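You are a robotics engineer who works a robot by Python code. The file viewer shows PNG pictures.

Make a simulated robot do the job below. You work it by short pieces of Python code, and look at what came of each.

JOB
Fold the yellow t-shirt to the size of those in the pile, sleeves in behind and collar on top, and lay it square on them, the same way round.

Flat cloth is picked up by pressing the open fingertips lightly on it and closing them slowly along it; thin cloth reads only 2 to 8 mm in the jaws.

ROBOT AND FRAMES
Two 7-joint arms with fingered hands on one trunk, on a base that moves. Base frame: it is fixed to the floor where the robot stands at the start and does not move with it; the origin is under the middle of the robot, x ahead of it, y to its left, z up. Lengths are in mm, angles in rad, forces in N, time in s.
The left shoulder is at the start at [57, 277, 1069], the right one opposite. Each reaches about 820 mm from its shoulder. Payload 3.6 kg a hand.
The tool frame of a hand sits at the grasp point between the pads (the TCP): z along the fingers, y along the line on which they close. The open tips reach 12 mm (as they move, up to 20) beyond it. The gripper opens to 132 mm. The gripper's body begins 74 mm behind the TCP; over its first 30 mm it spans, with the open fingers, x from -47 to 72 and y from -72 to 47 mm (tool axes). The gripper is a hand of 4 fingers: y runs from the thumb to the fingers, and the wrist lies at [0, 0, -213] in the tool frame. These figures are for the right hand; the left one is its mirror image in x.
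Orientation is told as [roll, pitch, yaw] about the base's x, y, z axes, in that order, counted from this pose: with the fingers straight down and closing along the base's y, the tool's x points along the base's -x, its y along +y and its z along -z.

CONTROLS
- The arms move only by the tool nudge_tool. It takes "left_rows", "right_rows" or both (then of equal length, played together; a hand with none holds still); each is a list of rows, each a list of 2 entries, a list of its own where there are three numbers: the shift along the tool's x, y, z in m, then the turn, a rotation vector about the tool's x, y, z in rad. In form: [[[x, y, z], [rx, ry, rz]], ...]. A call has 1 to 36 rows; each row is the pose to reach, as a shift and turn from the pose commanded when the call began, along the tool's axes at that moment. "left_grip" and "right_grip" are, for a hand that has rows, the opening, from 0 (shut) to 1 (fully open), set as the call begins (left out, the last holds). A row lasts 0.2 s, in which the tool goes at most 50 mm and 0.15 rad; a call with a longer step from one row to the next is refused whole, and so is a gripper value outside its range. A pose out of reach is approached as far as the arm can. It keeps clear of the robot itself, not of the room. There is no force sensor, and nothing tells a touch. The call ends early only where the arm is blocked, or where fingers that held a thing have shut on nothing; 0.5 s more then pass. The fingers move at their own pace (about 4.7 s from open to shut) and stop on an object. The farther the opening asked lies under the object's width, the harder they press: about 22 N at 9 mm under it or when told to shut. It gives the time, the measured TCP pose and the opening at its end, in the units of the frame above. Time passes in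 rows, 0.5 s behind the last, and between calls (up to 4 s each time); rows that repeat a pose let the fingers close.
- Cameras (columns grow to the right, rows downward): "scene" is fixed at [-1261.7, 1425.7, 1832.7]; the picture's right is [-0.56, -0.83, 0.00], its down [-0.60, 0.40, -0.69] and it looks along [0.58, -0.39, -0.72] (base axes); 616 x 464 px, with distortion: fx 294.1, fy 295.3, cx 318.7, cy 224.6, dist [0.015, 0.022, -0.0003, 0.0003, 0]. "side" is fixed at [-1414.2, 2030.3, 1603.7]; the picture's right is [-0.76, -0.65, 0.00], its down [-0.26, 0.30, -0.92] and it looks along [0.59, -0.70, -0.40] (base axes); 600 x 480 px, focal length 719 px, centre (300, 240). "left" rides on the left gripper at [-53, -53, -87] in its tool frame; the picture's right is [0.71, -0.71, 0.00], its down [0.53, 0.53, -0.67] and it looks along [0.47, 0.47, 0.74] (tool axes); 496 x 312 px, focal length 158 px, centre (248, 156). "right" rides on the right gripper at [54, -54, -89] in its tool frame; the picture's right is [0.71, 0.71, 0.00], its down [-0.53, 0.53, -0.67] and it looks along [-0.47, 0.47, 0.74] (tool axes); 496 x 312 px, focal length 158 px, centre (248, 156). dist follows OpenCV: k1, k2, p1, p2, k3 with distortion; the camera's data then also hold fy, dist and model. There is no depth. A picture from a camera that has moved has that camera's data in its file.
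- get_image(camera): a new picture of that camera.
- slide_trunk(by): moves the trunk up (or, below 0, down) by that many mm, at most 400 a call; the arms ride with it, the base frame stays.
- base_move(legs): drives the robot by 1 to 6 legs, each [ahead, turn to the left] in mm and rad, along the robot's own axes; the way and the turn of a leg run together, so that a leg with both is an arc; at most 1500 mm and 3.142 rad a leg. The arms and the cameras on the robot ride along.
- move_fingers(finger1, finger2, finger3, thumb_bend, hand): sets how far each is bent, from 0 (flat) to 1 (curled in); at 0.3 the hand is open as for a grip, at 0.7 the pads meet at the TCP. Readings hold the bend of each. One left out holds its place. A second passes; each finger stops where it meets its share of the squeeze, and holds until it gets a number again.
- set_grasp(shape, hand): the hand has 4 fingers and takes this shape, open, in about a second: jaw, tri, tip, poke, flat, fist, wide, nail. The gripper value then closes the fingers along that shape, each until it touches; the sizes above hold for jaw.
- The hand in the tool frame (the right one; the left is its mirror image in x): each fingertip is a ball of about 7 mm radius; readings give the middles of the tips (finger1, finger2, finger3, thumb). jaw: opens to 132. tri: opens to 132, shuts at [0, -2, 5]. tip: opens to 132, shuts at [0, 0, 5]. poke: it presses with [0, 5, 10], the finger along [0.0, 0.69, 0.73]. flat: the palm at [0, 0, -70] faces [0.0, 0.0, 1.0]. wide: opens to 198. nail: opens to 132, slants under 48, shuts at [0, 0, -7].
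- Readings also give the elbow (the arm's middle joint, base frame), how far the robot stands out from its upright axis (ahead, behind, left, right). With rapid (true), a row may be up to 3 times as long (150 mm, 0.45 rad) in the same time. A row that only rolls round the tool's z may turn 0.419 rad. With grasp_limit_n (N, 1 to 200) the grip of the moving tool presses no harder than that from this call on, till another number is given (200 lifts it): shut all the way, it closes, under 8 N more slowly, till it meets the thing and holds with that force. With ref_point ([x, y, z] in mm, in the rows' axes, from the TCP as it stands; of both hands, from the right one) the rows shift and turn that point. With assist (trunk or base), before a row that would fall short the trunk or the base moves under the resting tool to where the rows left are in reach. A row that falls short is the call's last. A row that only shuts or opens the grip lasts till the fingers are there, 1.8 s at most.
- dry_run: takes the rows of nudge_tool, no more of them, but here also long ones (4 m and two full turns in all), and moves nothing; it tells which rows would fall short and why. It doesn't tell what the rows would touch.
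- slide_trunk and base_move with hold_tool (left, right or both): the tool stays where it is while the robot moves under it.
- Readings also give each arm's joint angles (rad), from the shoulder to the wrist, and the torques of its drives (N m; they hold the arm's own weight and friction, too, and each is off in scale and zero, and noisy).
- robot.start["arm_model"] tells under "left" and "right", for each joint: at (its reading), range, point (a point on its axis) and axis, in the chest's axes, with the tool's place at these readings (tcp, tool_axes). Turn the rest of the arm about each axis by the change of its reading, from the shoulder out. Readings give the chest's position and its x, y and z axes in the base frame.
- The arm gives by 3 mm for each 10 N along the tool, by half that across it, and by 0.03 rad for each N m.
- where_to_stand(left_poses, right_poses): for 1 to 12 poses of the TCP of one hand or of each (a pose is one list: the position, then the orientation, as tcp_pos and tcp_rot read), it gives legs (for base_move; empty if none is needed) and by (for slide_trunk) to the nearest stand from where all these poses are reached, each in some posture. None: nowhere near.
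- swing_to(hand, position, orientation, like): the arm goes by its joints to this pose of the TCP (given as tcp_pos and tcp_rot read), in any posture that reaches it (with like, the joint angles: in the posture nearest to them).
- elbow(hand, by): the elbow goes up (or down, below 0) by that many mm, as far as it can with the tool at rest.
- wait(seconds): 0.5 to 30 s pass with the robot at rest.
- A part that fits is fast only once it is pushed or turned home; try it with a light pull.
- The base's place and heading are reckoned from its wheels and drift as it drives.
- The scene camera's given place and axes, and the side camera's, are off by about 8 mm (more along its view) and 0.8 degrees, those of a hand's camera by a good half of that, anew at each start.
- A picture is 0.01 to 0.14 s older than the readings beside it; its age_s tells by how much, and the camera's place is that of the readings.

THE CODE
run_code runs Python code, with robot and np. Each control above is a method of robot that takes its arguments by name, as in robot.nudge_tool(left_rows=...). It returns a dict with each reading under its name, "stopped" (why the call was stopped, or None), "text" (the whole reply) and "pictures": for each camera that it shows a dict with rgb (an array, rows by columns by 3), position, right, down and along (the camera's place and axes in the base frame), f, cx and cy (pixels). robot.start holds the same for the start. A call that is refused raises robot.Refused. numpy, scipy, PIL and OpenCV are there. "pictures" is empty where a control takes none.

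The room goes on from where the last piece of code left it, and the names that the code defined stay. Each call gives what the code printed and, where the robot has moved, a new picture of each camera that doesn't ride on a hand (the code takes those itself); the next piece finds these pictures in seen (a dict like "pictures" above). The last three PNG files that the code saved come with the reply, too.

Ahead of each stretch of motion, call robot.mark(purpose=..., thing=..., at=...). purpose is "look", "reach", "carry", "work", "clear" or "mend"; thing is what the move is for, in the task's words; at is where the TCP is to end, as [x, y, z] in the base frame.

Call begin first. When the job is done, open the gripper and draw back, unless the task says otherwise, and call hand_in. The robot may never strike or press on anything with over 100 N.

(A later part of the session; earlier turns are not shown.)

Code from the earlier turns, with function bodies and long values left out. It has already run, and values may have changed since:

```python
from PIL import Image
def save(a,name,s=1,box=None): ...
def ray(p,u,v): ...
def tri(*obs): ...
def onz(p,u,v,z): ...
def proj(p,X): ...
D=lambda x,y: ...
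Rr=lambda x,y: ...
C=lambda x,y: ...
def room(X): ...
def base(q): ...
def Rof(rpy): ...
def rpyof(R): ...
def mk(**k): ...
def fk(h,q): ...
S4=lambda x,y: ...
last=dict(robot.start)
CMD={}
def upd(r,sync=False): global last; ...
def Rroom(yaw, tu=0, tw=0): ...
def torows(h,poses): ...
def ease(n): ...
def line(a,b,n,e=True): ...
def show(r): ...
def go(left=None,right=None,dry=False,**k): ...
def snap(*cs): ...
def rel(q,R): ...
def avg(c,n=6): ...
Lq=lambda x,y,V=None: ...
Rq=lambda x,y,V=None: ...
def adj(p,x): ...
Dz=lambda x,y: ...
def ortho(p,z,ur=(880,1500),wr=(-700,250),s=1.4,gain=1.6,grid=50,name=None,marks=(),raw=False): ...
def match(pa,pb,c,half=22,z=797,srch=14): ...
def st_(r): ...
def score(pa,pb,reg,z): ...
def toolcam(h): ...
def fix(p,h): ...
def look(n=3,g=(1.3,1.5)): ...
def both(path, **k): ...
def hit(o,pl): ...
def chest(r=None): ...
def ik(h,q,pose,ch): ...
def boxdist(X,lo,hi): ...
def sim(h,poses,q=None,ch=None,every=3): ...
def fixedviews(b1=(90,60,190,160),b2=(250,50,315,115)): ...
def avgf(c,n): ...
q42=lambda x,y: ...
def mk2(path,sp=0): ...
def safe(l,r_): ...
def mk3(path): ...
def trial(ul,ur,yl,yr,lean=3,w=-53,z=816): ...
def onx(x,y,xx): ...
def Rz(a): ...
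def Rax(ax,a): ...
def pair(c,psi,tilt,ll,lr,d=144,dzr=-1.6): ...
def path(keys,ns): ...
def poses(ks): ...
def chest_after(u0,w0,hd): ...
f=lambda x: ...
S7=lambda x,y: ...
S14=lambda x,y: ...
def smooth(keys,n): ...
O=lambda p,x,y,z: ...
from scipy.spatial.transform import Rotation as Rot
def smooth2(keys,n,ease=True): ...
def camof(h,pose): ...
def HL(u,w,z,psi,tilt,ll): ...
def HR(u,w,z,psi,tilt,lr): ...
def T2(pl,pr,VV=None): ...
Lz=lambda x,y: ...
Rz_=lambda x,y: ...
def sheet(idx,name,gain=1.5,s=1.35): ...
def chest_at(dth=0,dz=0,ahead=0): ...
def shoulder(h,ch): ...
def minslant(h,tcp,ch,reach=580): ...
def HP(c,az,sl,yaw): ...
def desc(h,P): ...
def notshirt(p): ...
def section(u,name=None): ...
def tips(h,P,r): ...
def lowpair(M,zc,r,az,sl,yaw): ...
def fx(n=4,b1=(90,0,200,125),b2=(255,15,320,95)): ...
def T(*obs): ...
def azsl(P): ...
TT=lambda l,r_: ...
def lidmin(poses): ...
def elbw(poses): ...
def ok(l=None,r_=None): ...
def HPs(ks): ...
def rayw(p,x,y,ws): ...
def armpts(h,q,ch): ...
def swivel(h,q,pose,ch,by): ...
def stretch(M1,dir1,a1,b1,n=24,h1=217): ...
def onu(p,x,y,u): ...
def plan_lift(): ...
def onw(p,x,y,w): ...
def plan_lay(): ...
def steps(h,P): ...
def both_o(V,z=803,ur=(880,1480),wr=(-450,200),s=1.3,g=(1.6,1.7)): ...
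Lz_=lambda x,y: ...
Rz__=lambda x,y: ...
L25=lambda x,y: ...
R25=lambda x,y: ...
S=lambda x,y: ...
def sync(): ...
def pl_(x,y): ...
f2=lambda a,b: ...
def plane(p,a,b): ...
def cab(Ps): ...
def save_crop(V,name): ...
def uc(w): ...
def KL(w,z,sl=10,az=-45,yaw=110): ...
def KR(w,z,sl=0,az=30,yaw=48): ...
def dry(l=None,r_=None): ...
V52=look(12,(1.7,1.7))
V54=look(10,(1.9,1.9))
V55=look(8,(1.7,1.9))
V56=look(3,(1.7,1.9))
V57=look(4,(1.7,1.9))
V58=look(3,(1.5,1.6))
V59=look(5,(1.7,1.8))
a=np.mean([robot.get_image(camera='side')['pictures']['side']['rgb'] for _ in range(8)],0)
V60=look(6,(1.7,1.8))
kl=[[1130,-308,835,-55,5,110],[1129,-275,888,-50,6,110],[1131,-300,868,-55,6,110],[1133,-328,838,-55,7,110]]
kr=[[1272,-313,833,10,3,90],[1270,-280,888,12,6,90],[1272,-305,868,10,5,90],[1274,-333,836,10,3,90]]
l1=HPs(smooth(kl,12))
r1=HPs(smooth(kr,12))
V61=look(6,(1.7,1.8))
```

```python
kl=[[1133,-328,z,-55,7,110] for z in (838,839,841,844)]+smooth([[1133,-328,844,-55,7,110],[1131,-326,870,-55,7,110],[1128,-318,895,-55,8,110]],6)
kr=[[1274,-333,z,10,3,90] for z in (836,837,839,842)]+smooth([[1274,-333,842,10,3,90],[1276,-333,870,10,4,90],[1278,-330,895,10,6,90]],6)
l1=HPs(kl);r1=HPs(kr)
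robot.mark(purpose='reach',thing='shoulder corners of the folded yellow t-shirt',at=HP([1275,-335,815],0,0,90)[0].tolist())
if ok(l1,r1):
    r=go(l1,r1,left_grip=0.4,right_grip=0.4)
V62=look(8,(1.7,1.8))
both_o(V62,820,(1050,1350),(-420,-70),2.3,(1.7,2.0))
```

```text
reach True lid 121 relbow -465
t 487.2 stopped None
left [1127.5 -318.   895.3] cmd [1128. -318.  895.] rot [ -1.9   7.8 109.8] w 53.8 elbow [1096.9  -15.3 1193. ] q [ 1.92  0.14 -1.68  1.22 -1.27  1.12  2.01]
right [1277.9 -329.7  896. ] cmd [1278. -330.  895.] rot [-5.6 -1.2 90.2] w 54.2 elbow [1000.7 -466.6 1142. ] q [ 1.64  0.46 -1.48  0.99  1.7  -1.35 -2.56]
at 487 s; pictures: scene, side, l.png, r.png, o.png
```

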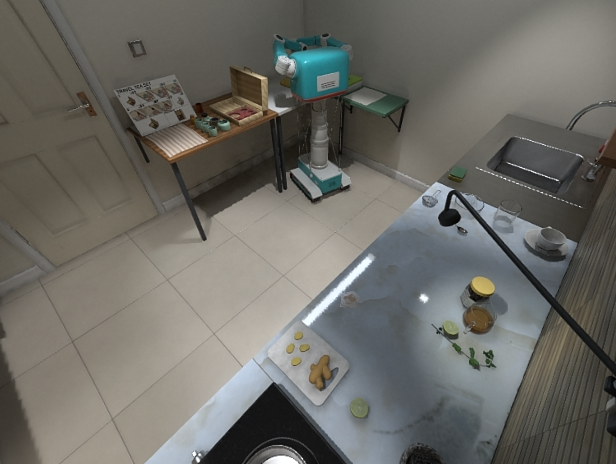

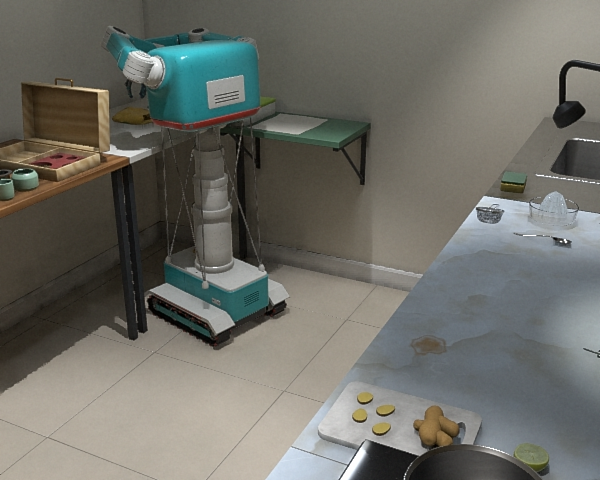

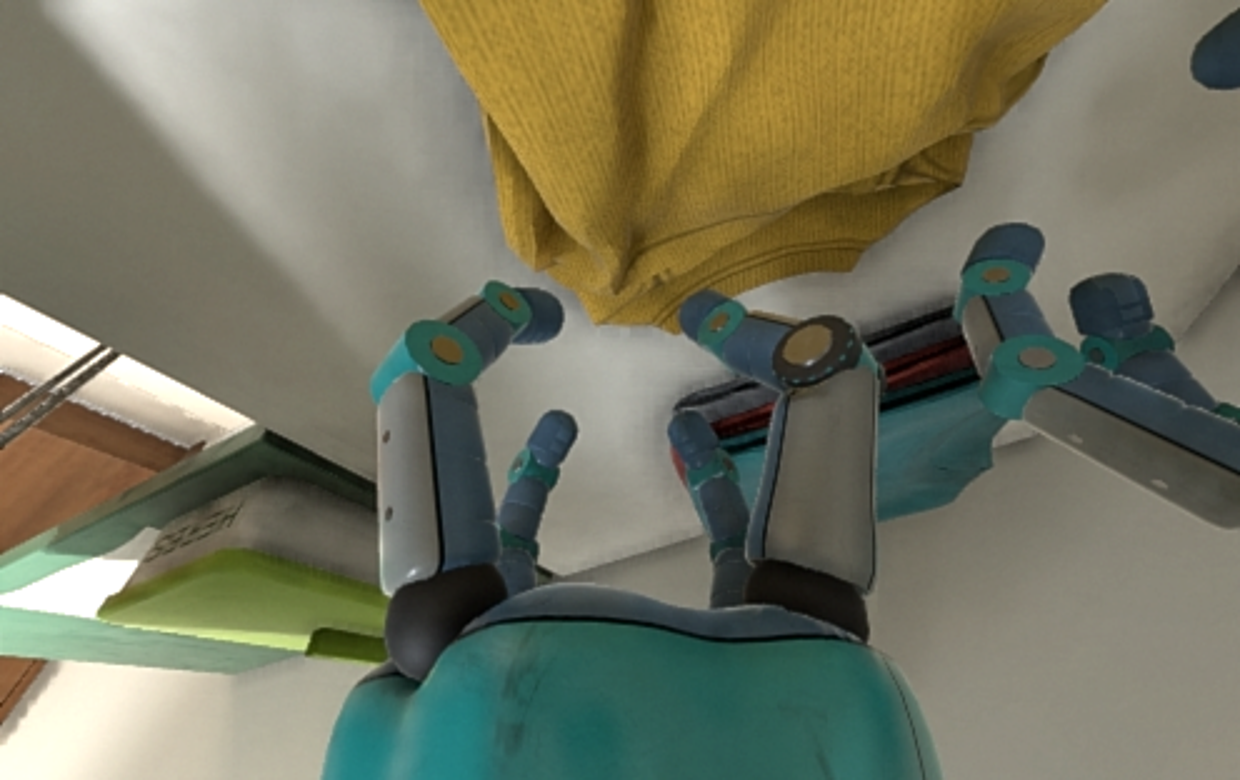

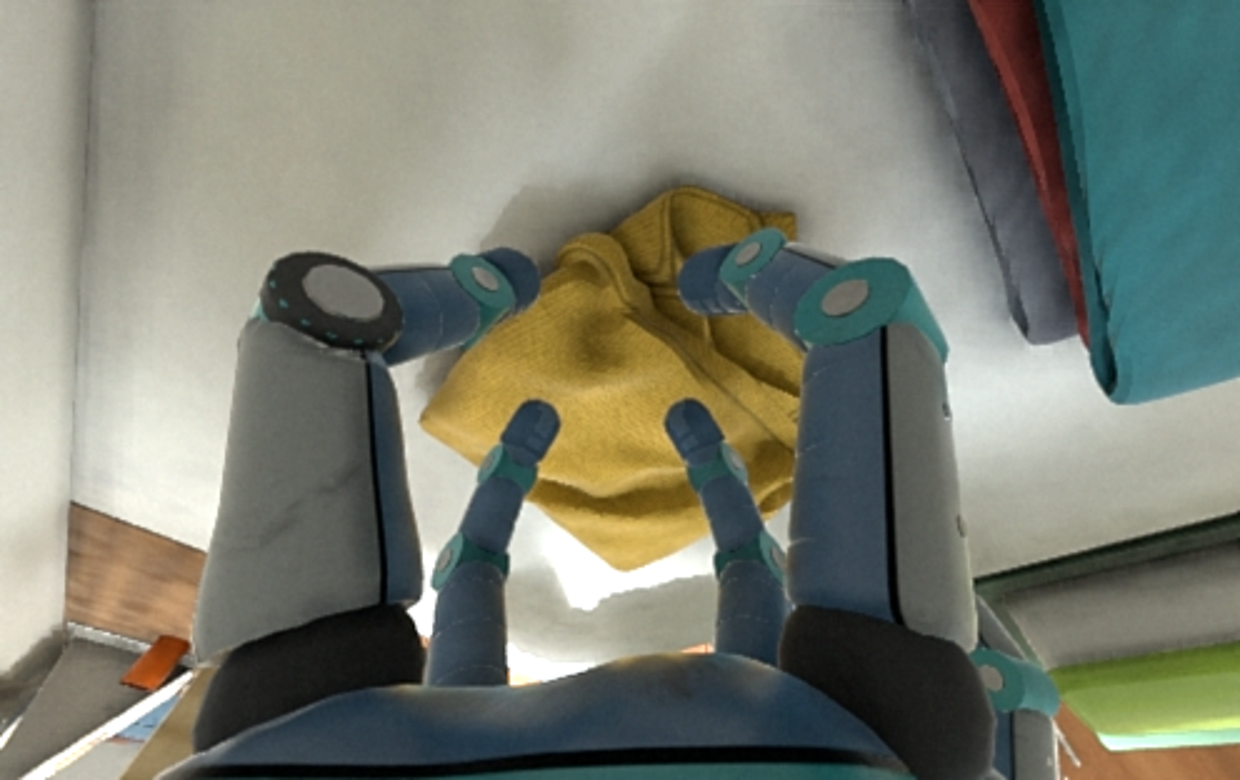

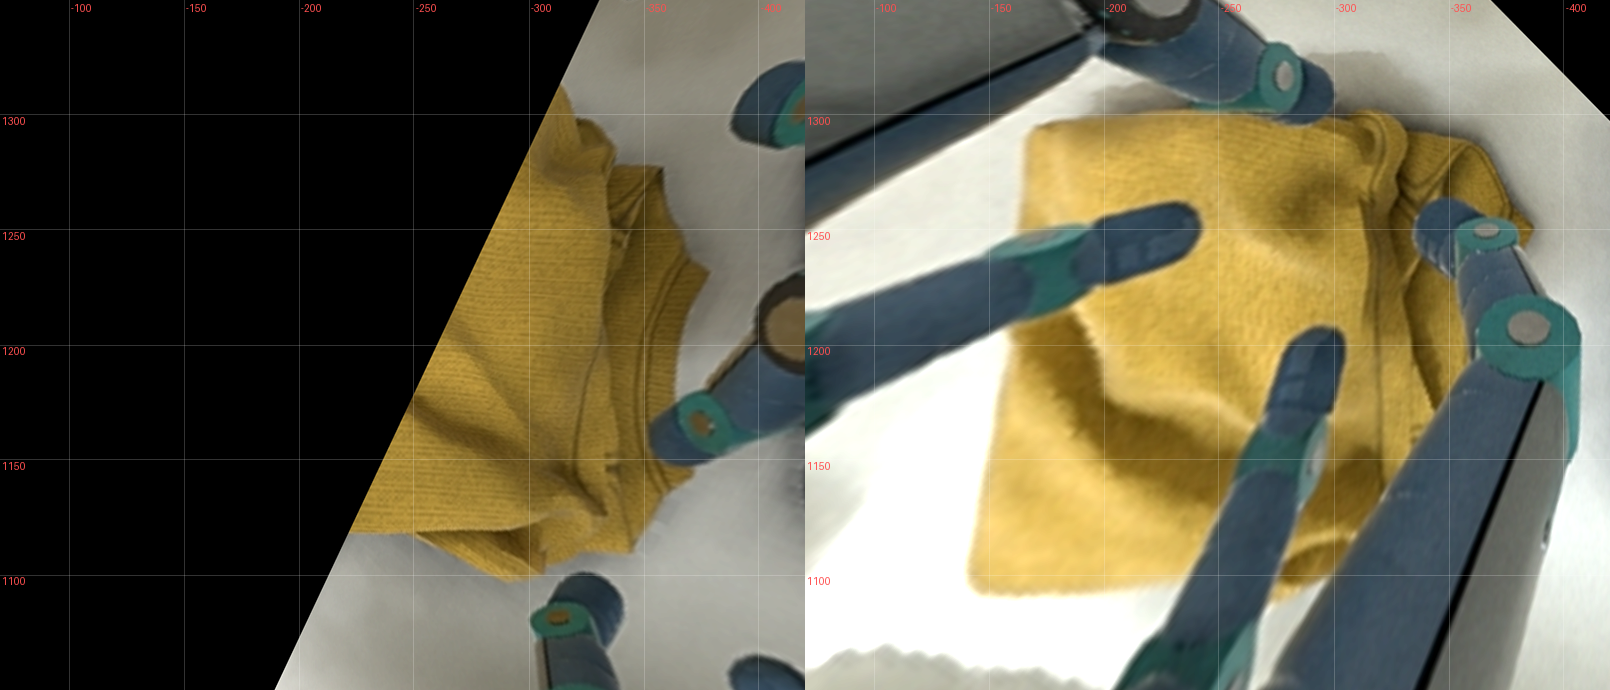

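```python
PL=HP([1121,-326,815],-55,2,110);PR=HP([1283,-335,815],10,1,90)
l1=line(CMD['left'],PL,6);r1=line(CMD['right'],PR,6)
print(dry(l1,r1));ql=sim('left',l1,every=6);qr=sim('right',r1,every=6)
def PK(c,ang,half,L,R):
    v=np.array([np.cos(np.radians(ang)),np.sin(np.radians(ang)),0])*half;c=np.array(c,float)
    return [*(c-v),L[0],L[1],110+ang],[*(c+v),R[0],R[1],90+ang]
K=[PK([1202,-330,815],-3,75,(-55,2),(10,1)),PK([1195,-315,915],-3,75,(-55,10),(10,8)),PK([1170,-320,1020],-25,75,(-55,18),(5,14)),PK([1135,-345,1055],-70,75,(-55,26),(-5,18))]
l2=HPs(smooth([k[0] for k in K],20));r2=HPs(smooth([k[1] for k in K],20))
print(dry(l1+l2,r1+r2))
ql=sim('left',l2,ql,every=7);qr=sim('right',r2,qr,every=7)
print(steps('left',l1+l2),steps('right',r1+r2))
```

```text
every row is in reach
left 5 q [ 1.77 -0.05 -1.74  0.95 -1.25  1.16  1.88] minmargin 0.35 j2 err 0.000 elbow [1078.  -50. 1126.] wrist [1117. -320. 1028.] lid 299
right 5 q [ 1.52  0.26 -1.51  0.65  1.69 -1.33 -2.73] minmargin 0.27 j7 err 0.000 elbow [1009. -421. 1088.] wrist [1279. -336. 1028.] lid 580
every row is in reach
left 6 q [ 1.93  0.16 -1.69  1.27 -1.28  1.1   2.01] minmargin 0.56 j2 err 0.000 elbow [1099.  -12. 1197.] wrist [1104. -288. 1108.] lid 283
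left 13 q [ 2.12  0.47 -1.52  1.66 -1.35  1.12  1.57] minmargin 0.85 j1 err 0.000 elbow [1100.   62. 1288.] wrist [1058. -220. 1238.] lid 277
left 19 q [ 2.11  0.54 -1.49  1.75 -1.45  1.1   1.09] minmargin 0.76 j4 err 0.000 elbow [1105.   84. 1291.] wrist [1056. -198. 1246.] lid 266
right 6 q [ 1.64  0.47 -1.48  1.06  1.68 -1.32 -2.46] minmargin 0.54 j7 err 0.000 elbow [1000. -470. 1145.] wrist [1247. -323. 1110.] lid 565
right 13 q [ 1.82  0.88 -1.42  1.55  1.71 -1.38 -1.66] minmargin 0.63 j6 err 0.000 elbow [ 933. -557. 1233.] wrist [1158. -374. 1245.] lid 619
right 19 q [ 1.85  1.11 -1.43  1.82  1.7  -1.37 -1.07] minmargin 0.64 j6 err 0.000 elbow [ 879. -602. 1249.] wrist [1095. -410. 1258.] lid 660
(np.float64(26.6), np.float64(0.147)) (np.float64(27.1), np.float64(0.144))
at 487 s; pictures: scene, side
```

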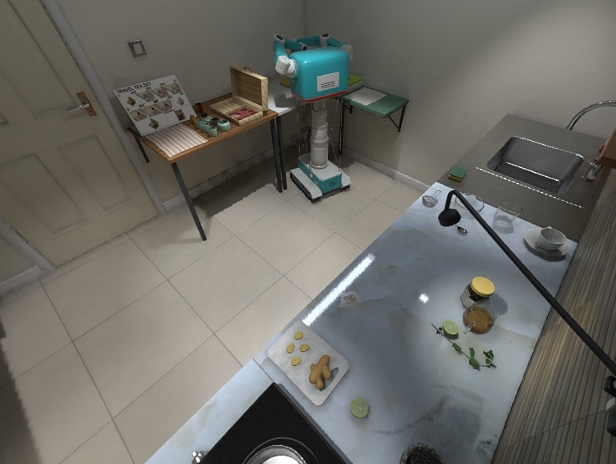

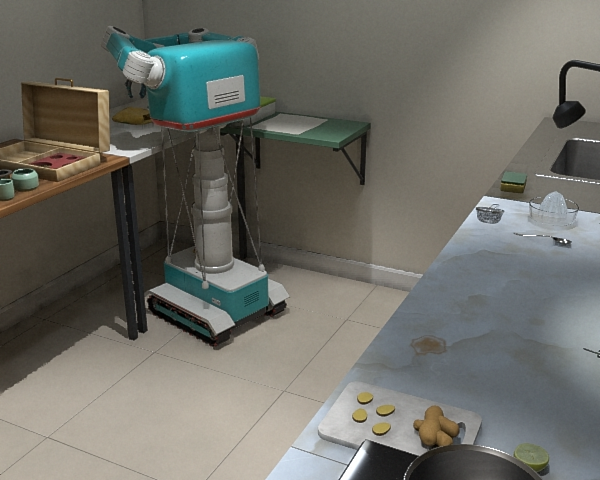

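```python
g=lambda V,c,x,y:(V[c],x/2.5,y/2.5)
print('teal near-left',T(g(V62,'right',1118,403),g(V55,'right',1075,460),g(V57,'right',1175,447),g(V56,'right',1200,583)))
print('teal far-left',T(g(V61,'left',1165,452),g(V60,'left',1177,493),g(V59,'left',1127,497),g(V54,'left',1055,463),g(V58,'left',931,459)))
I=Image.new('RGB',(1500,1000))
I.paste(ortho(V62['right'],846,(1050,1400),(-680,-380),1.6,2.2,50),(0,0));I.paste(ortho(V55['right'],846,(1050,1400),(-680,-380),1.6,2.2,50),(490,0));I.paste(ortho(V58['left'],846,(1050,1400),(-680,-380),1.6,2.2,50),(980,0))
I.crop((0,0,1470,560)).save('o.png')
```

```text
teal near-left (array([1124., -437.,  852.]), [1.0, 0.2, 0.3, 1.3])
teal far-left (array([1316., -470.,  852.]), [2.4, 0.7, 0.9, 0.8, 3.3])
at 487 s; pictures: o.png
```

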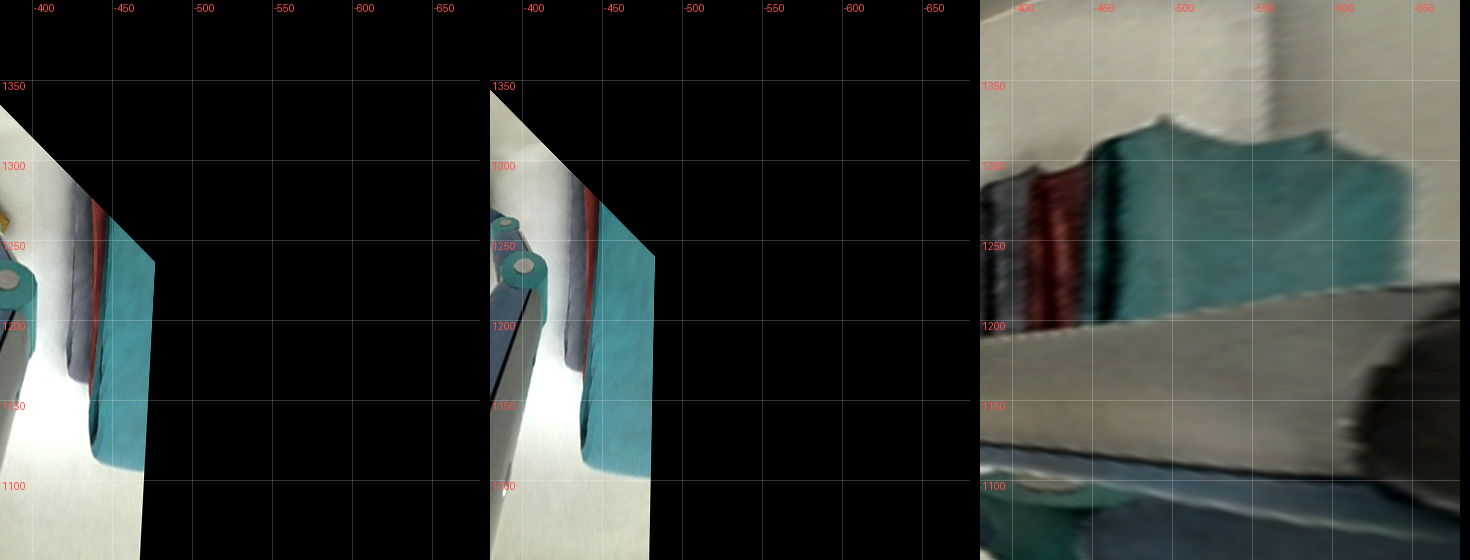

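```python
def basemap(ahead,dth):
    b=np.array(list(last['robot x, y, heading'][:2])+[0.]);hd=last['robot x, y, heading'][2]
    c=b+58*np.array([np.cos(hd),np.sin(hd),0]);Rt=Rot.from_euler('z',dth).as_matrix();t=ahead*np.array([np.cos(hd+dth/2),np.sin(hd+dth/2),0])
    fwd=lambda P:(c+Rt@(P[0]-c)+t,Rt@P[1]);inv=lambda P:(c+Rt.T@(P[0]-t-c),Rt.T@P[1]);return fwd,inv
fwd,inv=basemap(-28,-0.22)
KA=PK([1125,-531,1062],-93,75,(-62,30),(-20,12))
lay=[KA,PK([1125,-531,1020],-93,75,(-62,32),(-20,13)),PK([1195,-535,955],-93,75,(-58,40),(-22,26)),PK([1268,-538,885],-93,75,(-55,48),(-22,40))]
preL=inv(HPs([KA[0]])[0]);preR=inv(HPs([KA[1]])[0]);print(room(preL[0]),room(preR[0]))
cpre=(room(preL[0])+room(preR[0]))/2;a=np.degrees(0.22)
K=[PK([1202,-330,815],-3,75,(-55,2),(10,1)),PK([1205,-320,915],-3,75,(-55,10),(10,8)),PK([1215,-350,1020],-28,75,(-53,20),(5,14)),PK(cpre,-93+a,75,(-62+a,30),(-20+a,12))]
l2=HPs(smooth([k[0] for k in K],24));r2=HPs(smooth([k[1] for k in K],24))
l3=[inv(p) for p in HPs(smooth([k[0] for k in lay],12))];r3=[inv(p) for p in HPs(smooth([k[1] for k in lay],12))]
print(dry(l1[1::2]+l2[1::2]+l3,r1[1::2]+r2[1::2]+r3))
ql=sim('left',l1,every=6);qr=sim('right',r1,every=6)
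ql=sim('left',l2,ql,every=8);qr=sim('right',r2,qr,every=8)
c0,R0_=chest();ch2=fwd((c0,R0_))
sim('left',[fwd(p) for p in l2[-1:]+l3],ql,ch2,every=3);sim('right',[fwd(p) for p in r2[-1:]+r3],qr,ch2,every=3)
desc('right',fwd(r3[-1]));desc('left',fwd(l3[-1]));desc('right',fwd(r3[0]));desc('left',fwd(l3[0]))
```

```text
[1223.7 -377.2 1062. ] [1248.8 -525.1 1062. ]
every row is in reach
left 5 q [ 1.77 -0.05 -1.74  0.95 -1.25  1.16  1.88] minmargin 0.35 j2 err 0.000 elbow [1078.  -50. 1126.] wrist [1117. -320. 1028.] lid 299
right 5 q [ 1.52  0.26 -1.51  0.65  1.69 -1.33 -2.73] minmargin 0.27 j7 err 0.000 elbow [1009. -421. 1088.] wrist [1279. -336. 1028.] lid 580
left 7 q [ 1.9   0.13 -1.69  1.2  -1.27  1.12  1.97] minmargin 0.53 j2 err 0.000 elbow [1097.  -18. 1188.] wrist [1112. -294. 1102.] lid 285
left 15 q [ 2.06  0.34 -1.54  1.34 -1.35  1.13  1.38] minmargin 0.74 j2 err 0.000 elbow [1099.   28. 1261.] wrist [1112. -260. 1232.] lid 283
left 23 q [ 2.03  0.17 -1.48  0.93 -1.41  1.12  0.43] minmargin 0.57 j2 err 0.000 elbow [1084.  -16. 1236.] wrist [1154. -296. 1246.] lid 304
right 7 q [ 1.63  0.44 -1.48  0.99  1.68 -1.33 -2.51] minmargin 0.49 j7 err 0.000 elbow [1002. -462. 1139.] wrist [1256. -326. 1103.] lid 568
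right 15 q [ 1.79  0.75 -1.43  1.15  1.74 -1.41 -1.97] minmargin 0.60 j6 err 0.000 elbow [ 960. -528. 1215.] wrist [1225. -414. 1241.] lid 658
right 23 q [ 1.8   0.93 -1.46  1.1   1.79 -1.49 -1.46] minmargin 0.51 j6 err 0.000 elbow [ 923. -571. 1228.] wrist [1205. -519. 1270.] lid 770
left 2 q [ 2.03  0.18 -1.49  0.96 -1.43  1.11  0.46] minmargin 0.58 j2 err 0.000 elbow [1073.  -72. 1234.] wrist [1075. -362. 1238.] lid 352
left 5 q [ 1.97  0.19 -1.56  1.05 -1.52  0.99  0.55] minmargin 0.60 j2 err 0.000 elbow [1086.  -67. 1217.] wrist [1080. -355. 1192.] lid 341
left 8 q [ 1.81  0.18 -1.69  0.97 -1.74  0.72  0.58] minmargin 0.59 j2 err 0.000 elbow [1105.  -62. 1164.] wrist [1139. -342. 1098.] lid 318
left 11 q [ 1.68  0.12 -1.75  0.76 -1.83  0.55  0.54] minmargin 0.52 j2 err 0.000 elbow [1102.  -67. 1116.] wrist [1178. -334. 1033.] lid 314
left 12 q [ 1.66  0.11 -1.75  0.74 -1.83  0.54  0.53] minmargin 0.51 j2 err 0.000 elbow [1101.  -68. 1111.] wrist [1181. -334. 1028.] lid 315
right 2 q [ 1.79  0.95 -1.46  1.13  1.79 -1.48 -1.45] minmargin 0.52 j6 err 0.000 elbow [ 790. -583. 1226.] wrist [1077. -591. 1263.] lid 846
right 5 q [ 1.72  0.95 -1.48  1.19  1.74 -1.36 -1.4 ] minmargin 0.64 j6 err 0.000 elbow [ 789. -590. 1208.] wrist [1078. -588. 1219.] lid 842
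right 8 q [ 1.6   0.79 -1.53  1.09  1.51 -0.99 -1.31] minmargin 1.02 j6 err 0.000 elbow [ 825. -574. 1160.] wrist [1112. -571. 1125.] lid 818
right 11 q [ 1.51  0.64 -1.56  0.9   1.36 -0.74 -1.25] minmargin 0.86 j4 err 0.000 elbow [ 853. -548. 1116.] wrist [1135. -562. 1054.] lid 796
right 12 q [ 1.5   0.62 -1.56  0.88  1.35 -0.72 -1.24] minmargin 0.84 j4 err 0.000 elbow [ 855. -545. 1112.] wrist [1137. -562. 1048.] lid 793
right z [ 0.6  -0.24 -0.77] cam [1162. -646.  931.] wrist [1137. -562. 1048.] tips30 [[1243.0, -615.0, 863.0], [1271.0, -585.0, 875.0], [1291.0, -613.0, 899.0], [1263.0, -643.0, 887.0]]
left z [ 0.43 -0.61 -0.67] cam [1289. -427.  994.] wrist [1181. -333. 1028.] tips30 [[1301.0, -455.0, 888.0], [1271.0, -445.0, 860.0], [1247.0, -477.0, 875.0], [1277.0, -487.0, 903.0]]
right z [ 0.19 -0.07 -0.98] cam [1047. -651. 1139.] wrist [1079. -591. 1268.] tips30 [[1092.0, -605.0, 1049.0], [1123.0, -576.0, 1053.0], [1150.0, -608.0, 1061.0], [1119.0, -636.0, 1057.0]]
left z [ 0.23 -0.44 -0.87] cam [1171. -446. 1168.] wrist [1078. -362. 1244.] tips30 [[1157.0, -449.0, 1058.0], [1122.0, -433.0, 1041.0], [1101.0, -468.0, 1053.0], [1136.0, -483.0, 1070.0]]
at 487 s; pictures: scene, side
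```

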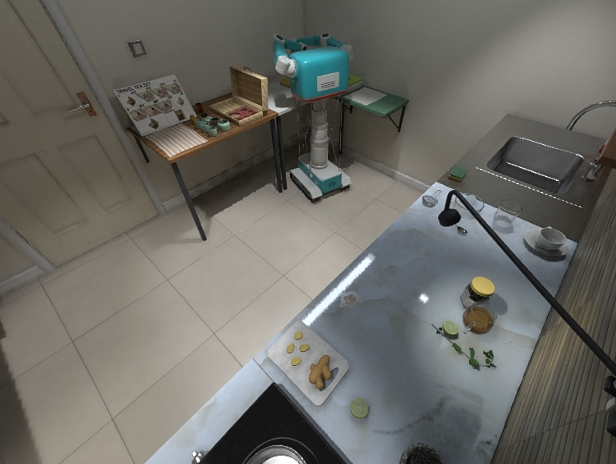

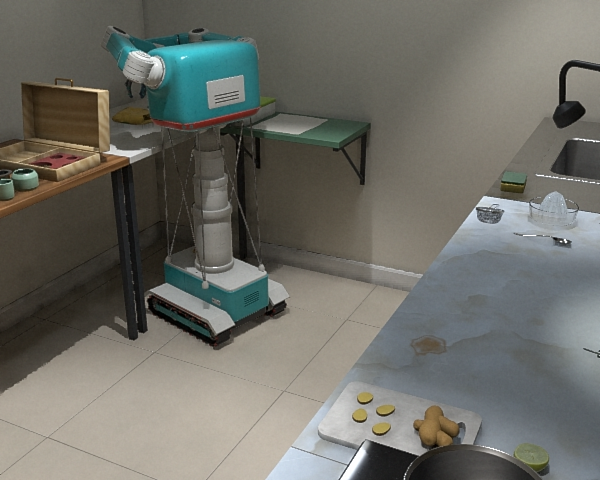

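```python
for V,pts in ((V58,[(918,491),(1015,464)]),(V62,[(560,575),(700,538)]),(V52,[(545,540),(650,519)])):
    print([room(onz(V['left'],x/2.5,y/2.5,799)).round() for x,y in pts])
PL=HP([1121,-326,815.5],-55,2,110);PR=HP([1283,-335,815],10,1,90)
l1=line(CMD['left'],PL,7);r1=line(CMD['right'],PR,7)
robot.mark(purpose='reach',thing='shoulder corners of the folded yellow t-shirt',at=PR[0].tolist())
if ok(l1,r1):
    r=go(l1,r1,left_grip=0.28,right_grip=0.28)
V63=look(4,(1.7,1.8))
```

```text
[array([1353., -672.,  799.]), array([1481., -688.,  799.])]
[array([ 891., -672.,  799.]), array([1069., -687.,  799.])]
[array([ 911., -687.,  799.]), array([1073., -689.,  799.])]
reach True lid 121 relbow -463
t 489.5 stopped None
left [1120.9 -325.3  817. ] cmd [1121.  -326.   815.5] rot [ -0.8   2.  110. ] w 37.1 elbow [1084.6  -40.3 1103. ] q [ 1.66 -0.03 -1.56  0.96 -1.48  1.28  1.92]
right [1282.6 -334.7  816.2] cmd [1283. -335.  815.] rot [-1.  -0.5 90.1] w 38.2 elbow [1008.3 -424.3 1089.1] q [ 1.52  0.28 -1.5   0.67  1.69 -1.34 -2.73]
at 490 s; pictures: scene, side, l.png, r.png
```

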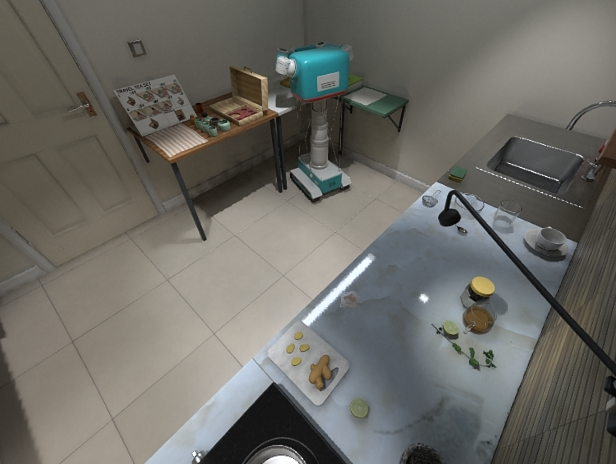

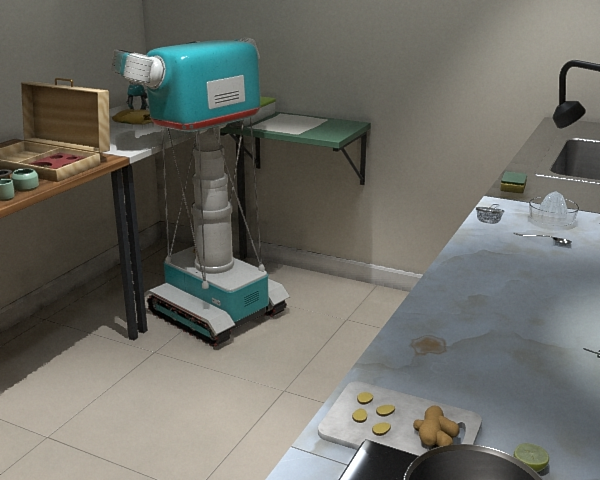

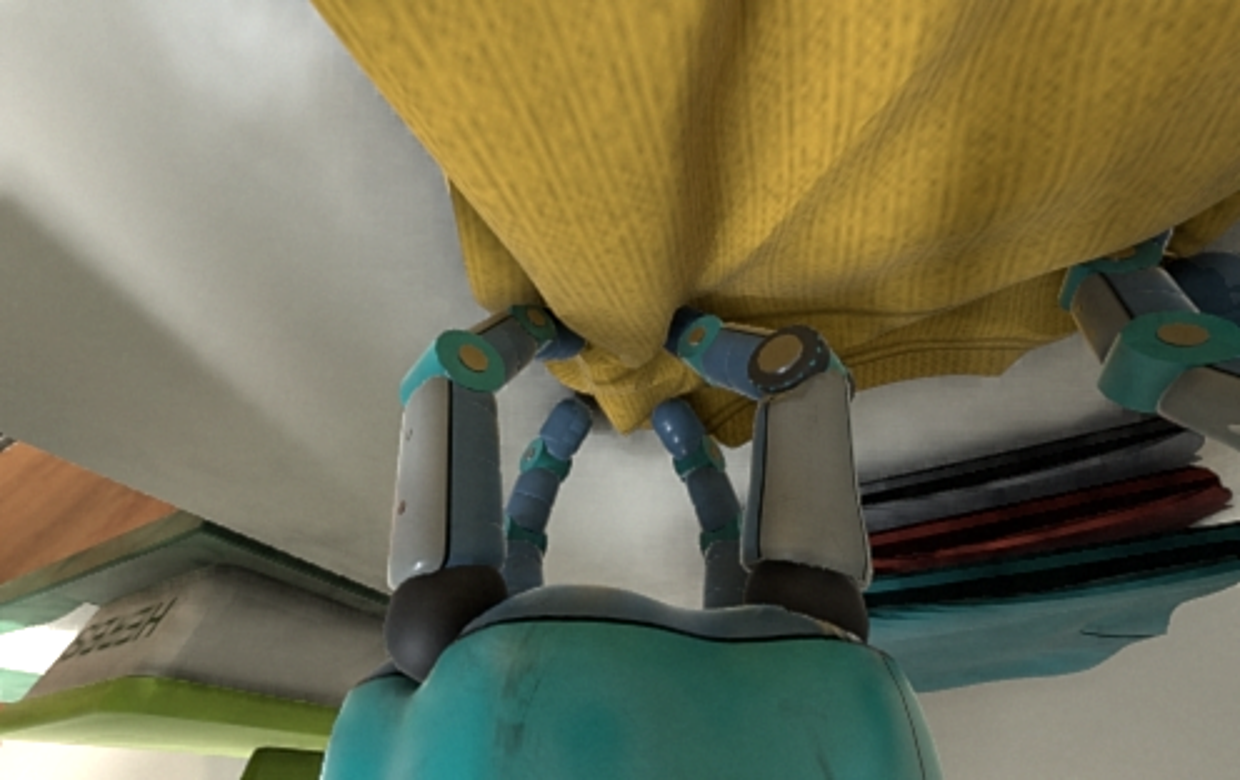

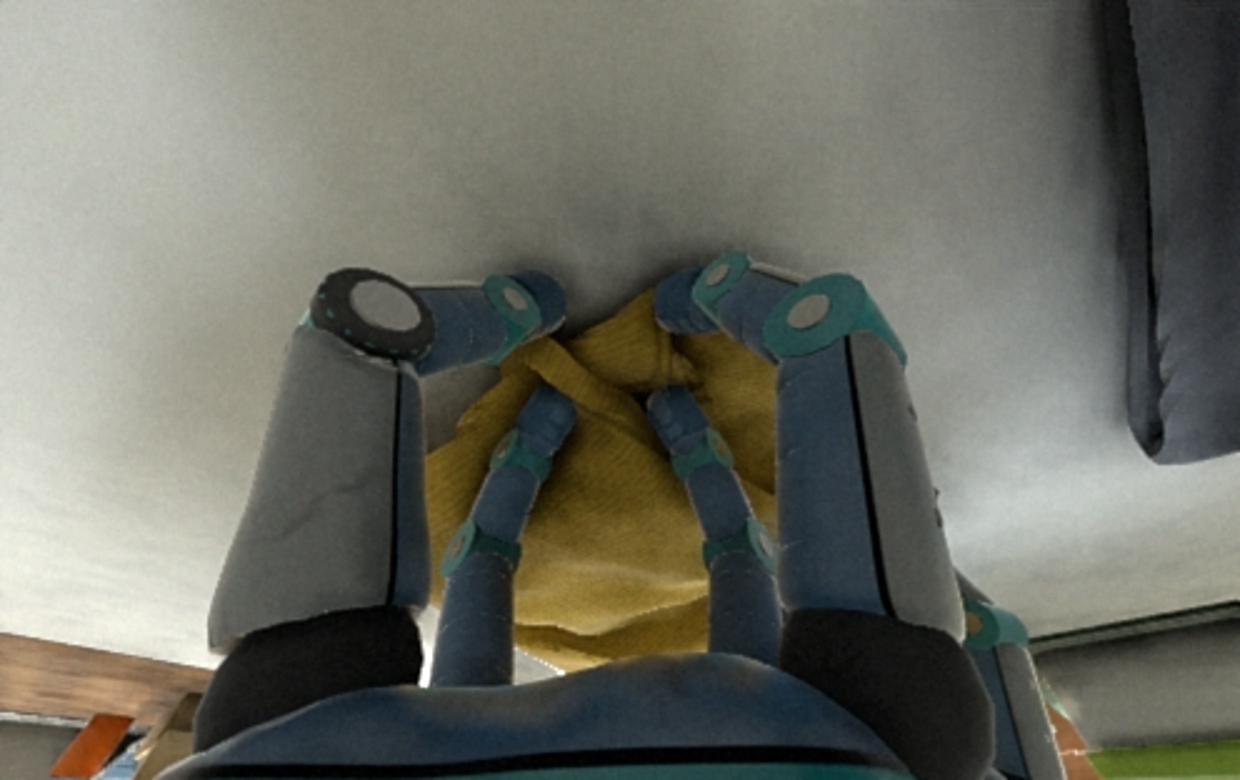

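```python
PL=HP([1121,-326,812.5],-55,2,110);PR=HP([1282,-326,812],10,1,90)
r1=HPs([[1283,-335,824,10,1,90],[1283,-332,830,10,1,90],[1282,-327,828,10,1,90],[1282,-326,819,10,1,90]])+[PR]
l1=[CMD['left']]*3+line(CMD['left'],PL,2)
PL2=HP([1126,-326,812.5],-55,2,110);PR2=HP([1277,-326,812],10,1,90)
l2=line(PL,PL2,8)+[PL2]*2;r2=line(PR,PR2,8)+[PR2]*2
if ok(l1+l2,r1+r2):
    r=go(l1,r1,right_grip=0.32)
    if not r['stopped']:
        r=go(l2,r2,left_grip=0.0,right_grip=0.0)
V64=look(4,(1.7,1.8))
```

```text
reach True lid 119 relbow -424
t 491.2 stopped None
left [1120.7 -325.6  815.7] cmd [1121.  -326.   812.5] rot [ -1.   2. 110.] w 38.2 elbow [1084.6  -40.4 1098. ] q [ 1.64 -0.04 -1.53  0.96 -1.52  1.3   1.92]
right [1281.8 -325.5  815. ] cmd [1282. -326.  812.] rot [-1.  -0.5 90.1] w 44.1 elbow [1009.5 -419.2 1087.1] q [ 1.52  0.26 -1.49  0.67  1.67 -1.34 -2.71]
t 495.5 stopped None
left [1124.5 -326.1  816.9] cmd [1126.  -326.   812.5] rot [ -0.6   2.1 110. ] w 10.9 elbow [1084.7  -40.4 1097.1] q [ 1.64 -0.04 -1.52  0.94 -1.51  1.3   1.9 ]
right [1276.7 -325.3  815.8] cmd [1277. -326.  812.] rot [-1.1 -0.2 90.1] w 1.6 elbow [1008.5 -427.4 1088.9] q [ 1.52  0.29 -1.49  0.74  1.66 -1.34 -2.67]
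at 496 s; pictures: scene, side, l.png, r.png
```

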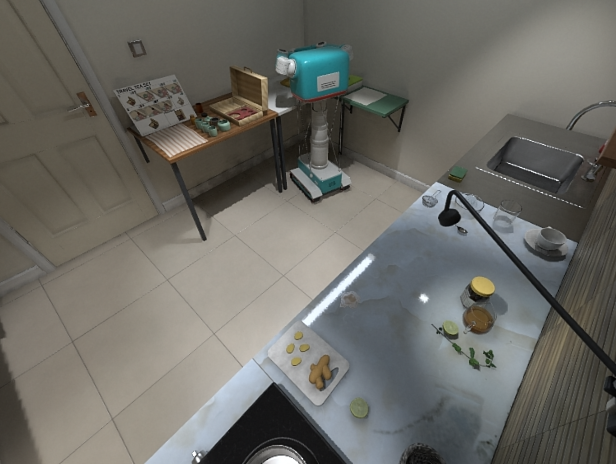

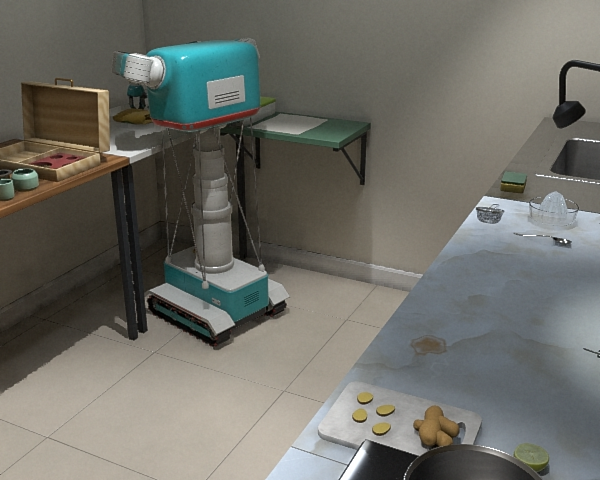

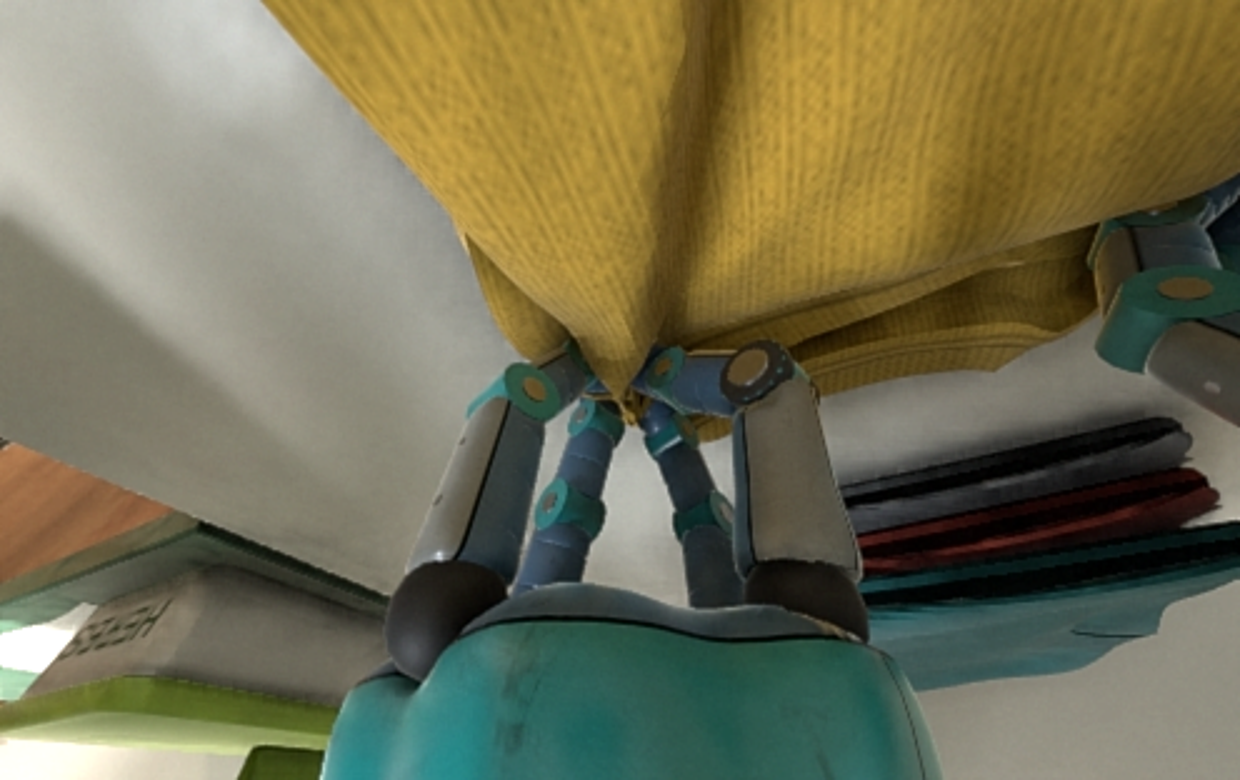

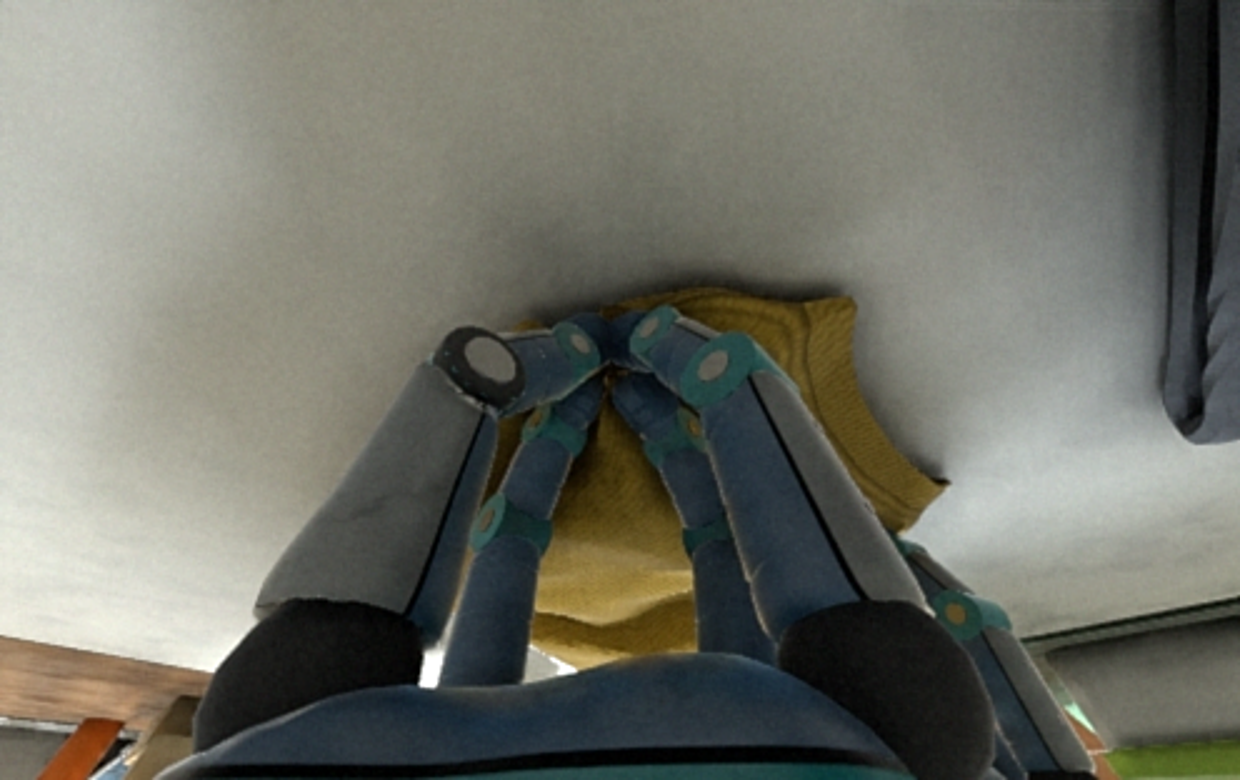

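```python
l1=line(CMD['left'],HP([1127,-316,875],-55,6,110),6);r1=line(CMD['right'],HP([1277,-316,875],10,4,90),6)
robot.mark(purpose='carry',thing='folded yellow t-shirt',at=base(np.array([1268.,-613,885])).tolist())
if ok(l1,r1):
    r=go(l1,r1)
V65=look(4,(1.7,1.8))
a=np.mean([robot.get_image(camera='side')['pictures']['side']['rgb'] for _ in range(8)],0)
Image.fromarray(np.clip((a/255)**.8*255*1.9,0,255).astype(np.uint8)).crop((100,80,160,140)).resize((900,900),Image.BICUBIC).save('f.png')
```

```text
reach True lid 119 relbow -446
t 497.4 stopped None
left [1126.9 -316.4  876. ] cmd [1127. -316.  875.] rot [ -1.6   5.4 109.8] w 10.9 elbow [1105.6  -13.7 1138. ] q [ 1.73  0.1  -1.47  1.17 -1.51  1.31  2.01]
right [1276.6 -316.2  876.4] cmd [1277. -316.  875.] rot [-3.5 -0.7 90.1] w 1.6 elbow [1006.5 -447.4 1129.9] q [ 1.62  0.39 -1.48  0.91  1.7  -1.36 -2.57]
at 497 s; pictures: scene, side, l.png, r.png, f.png
```

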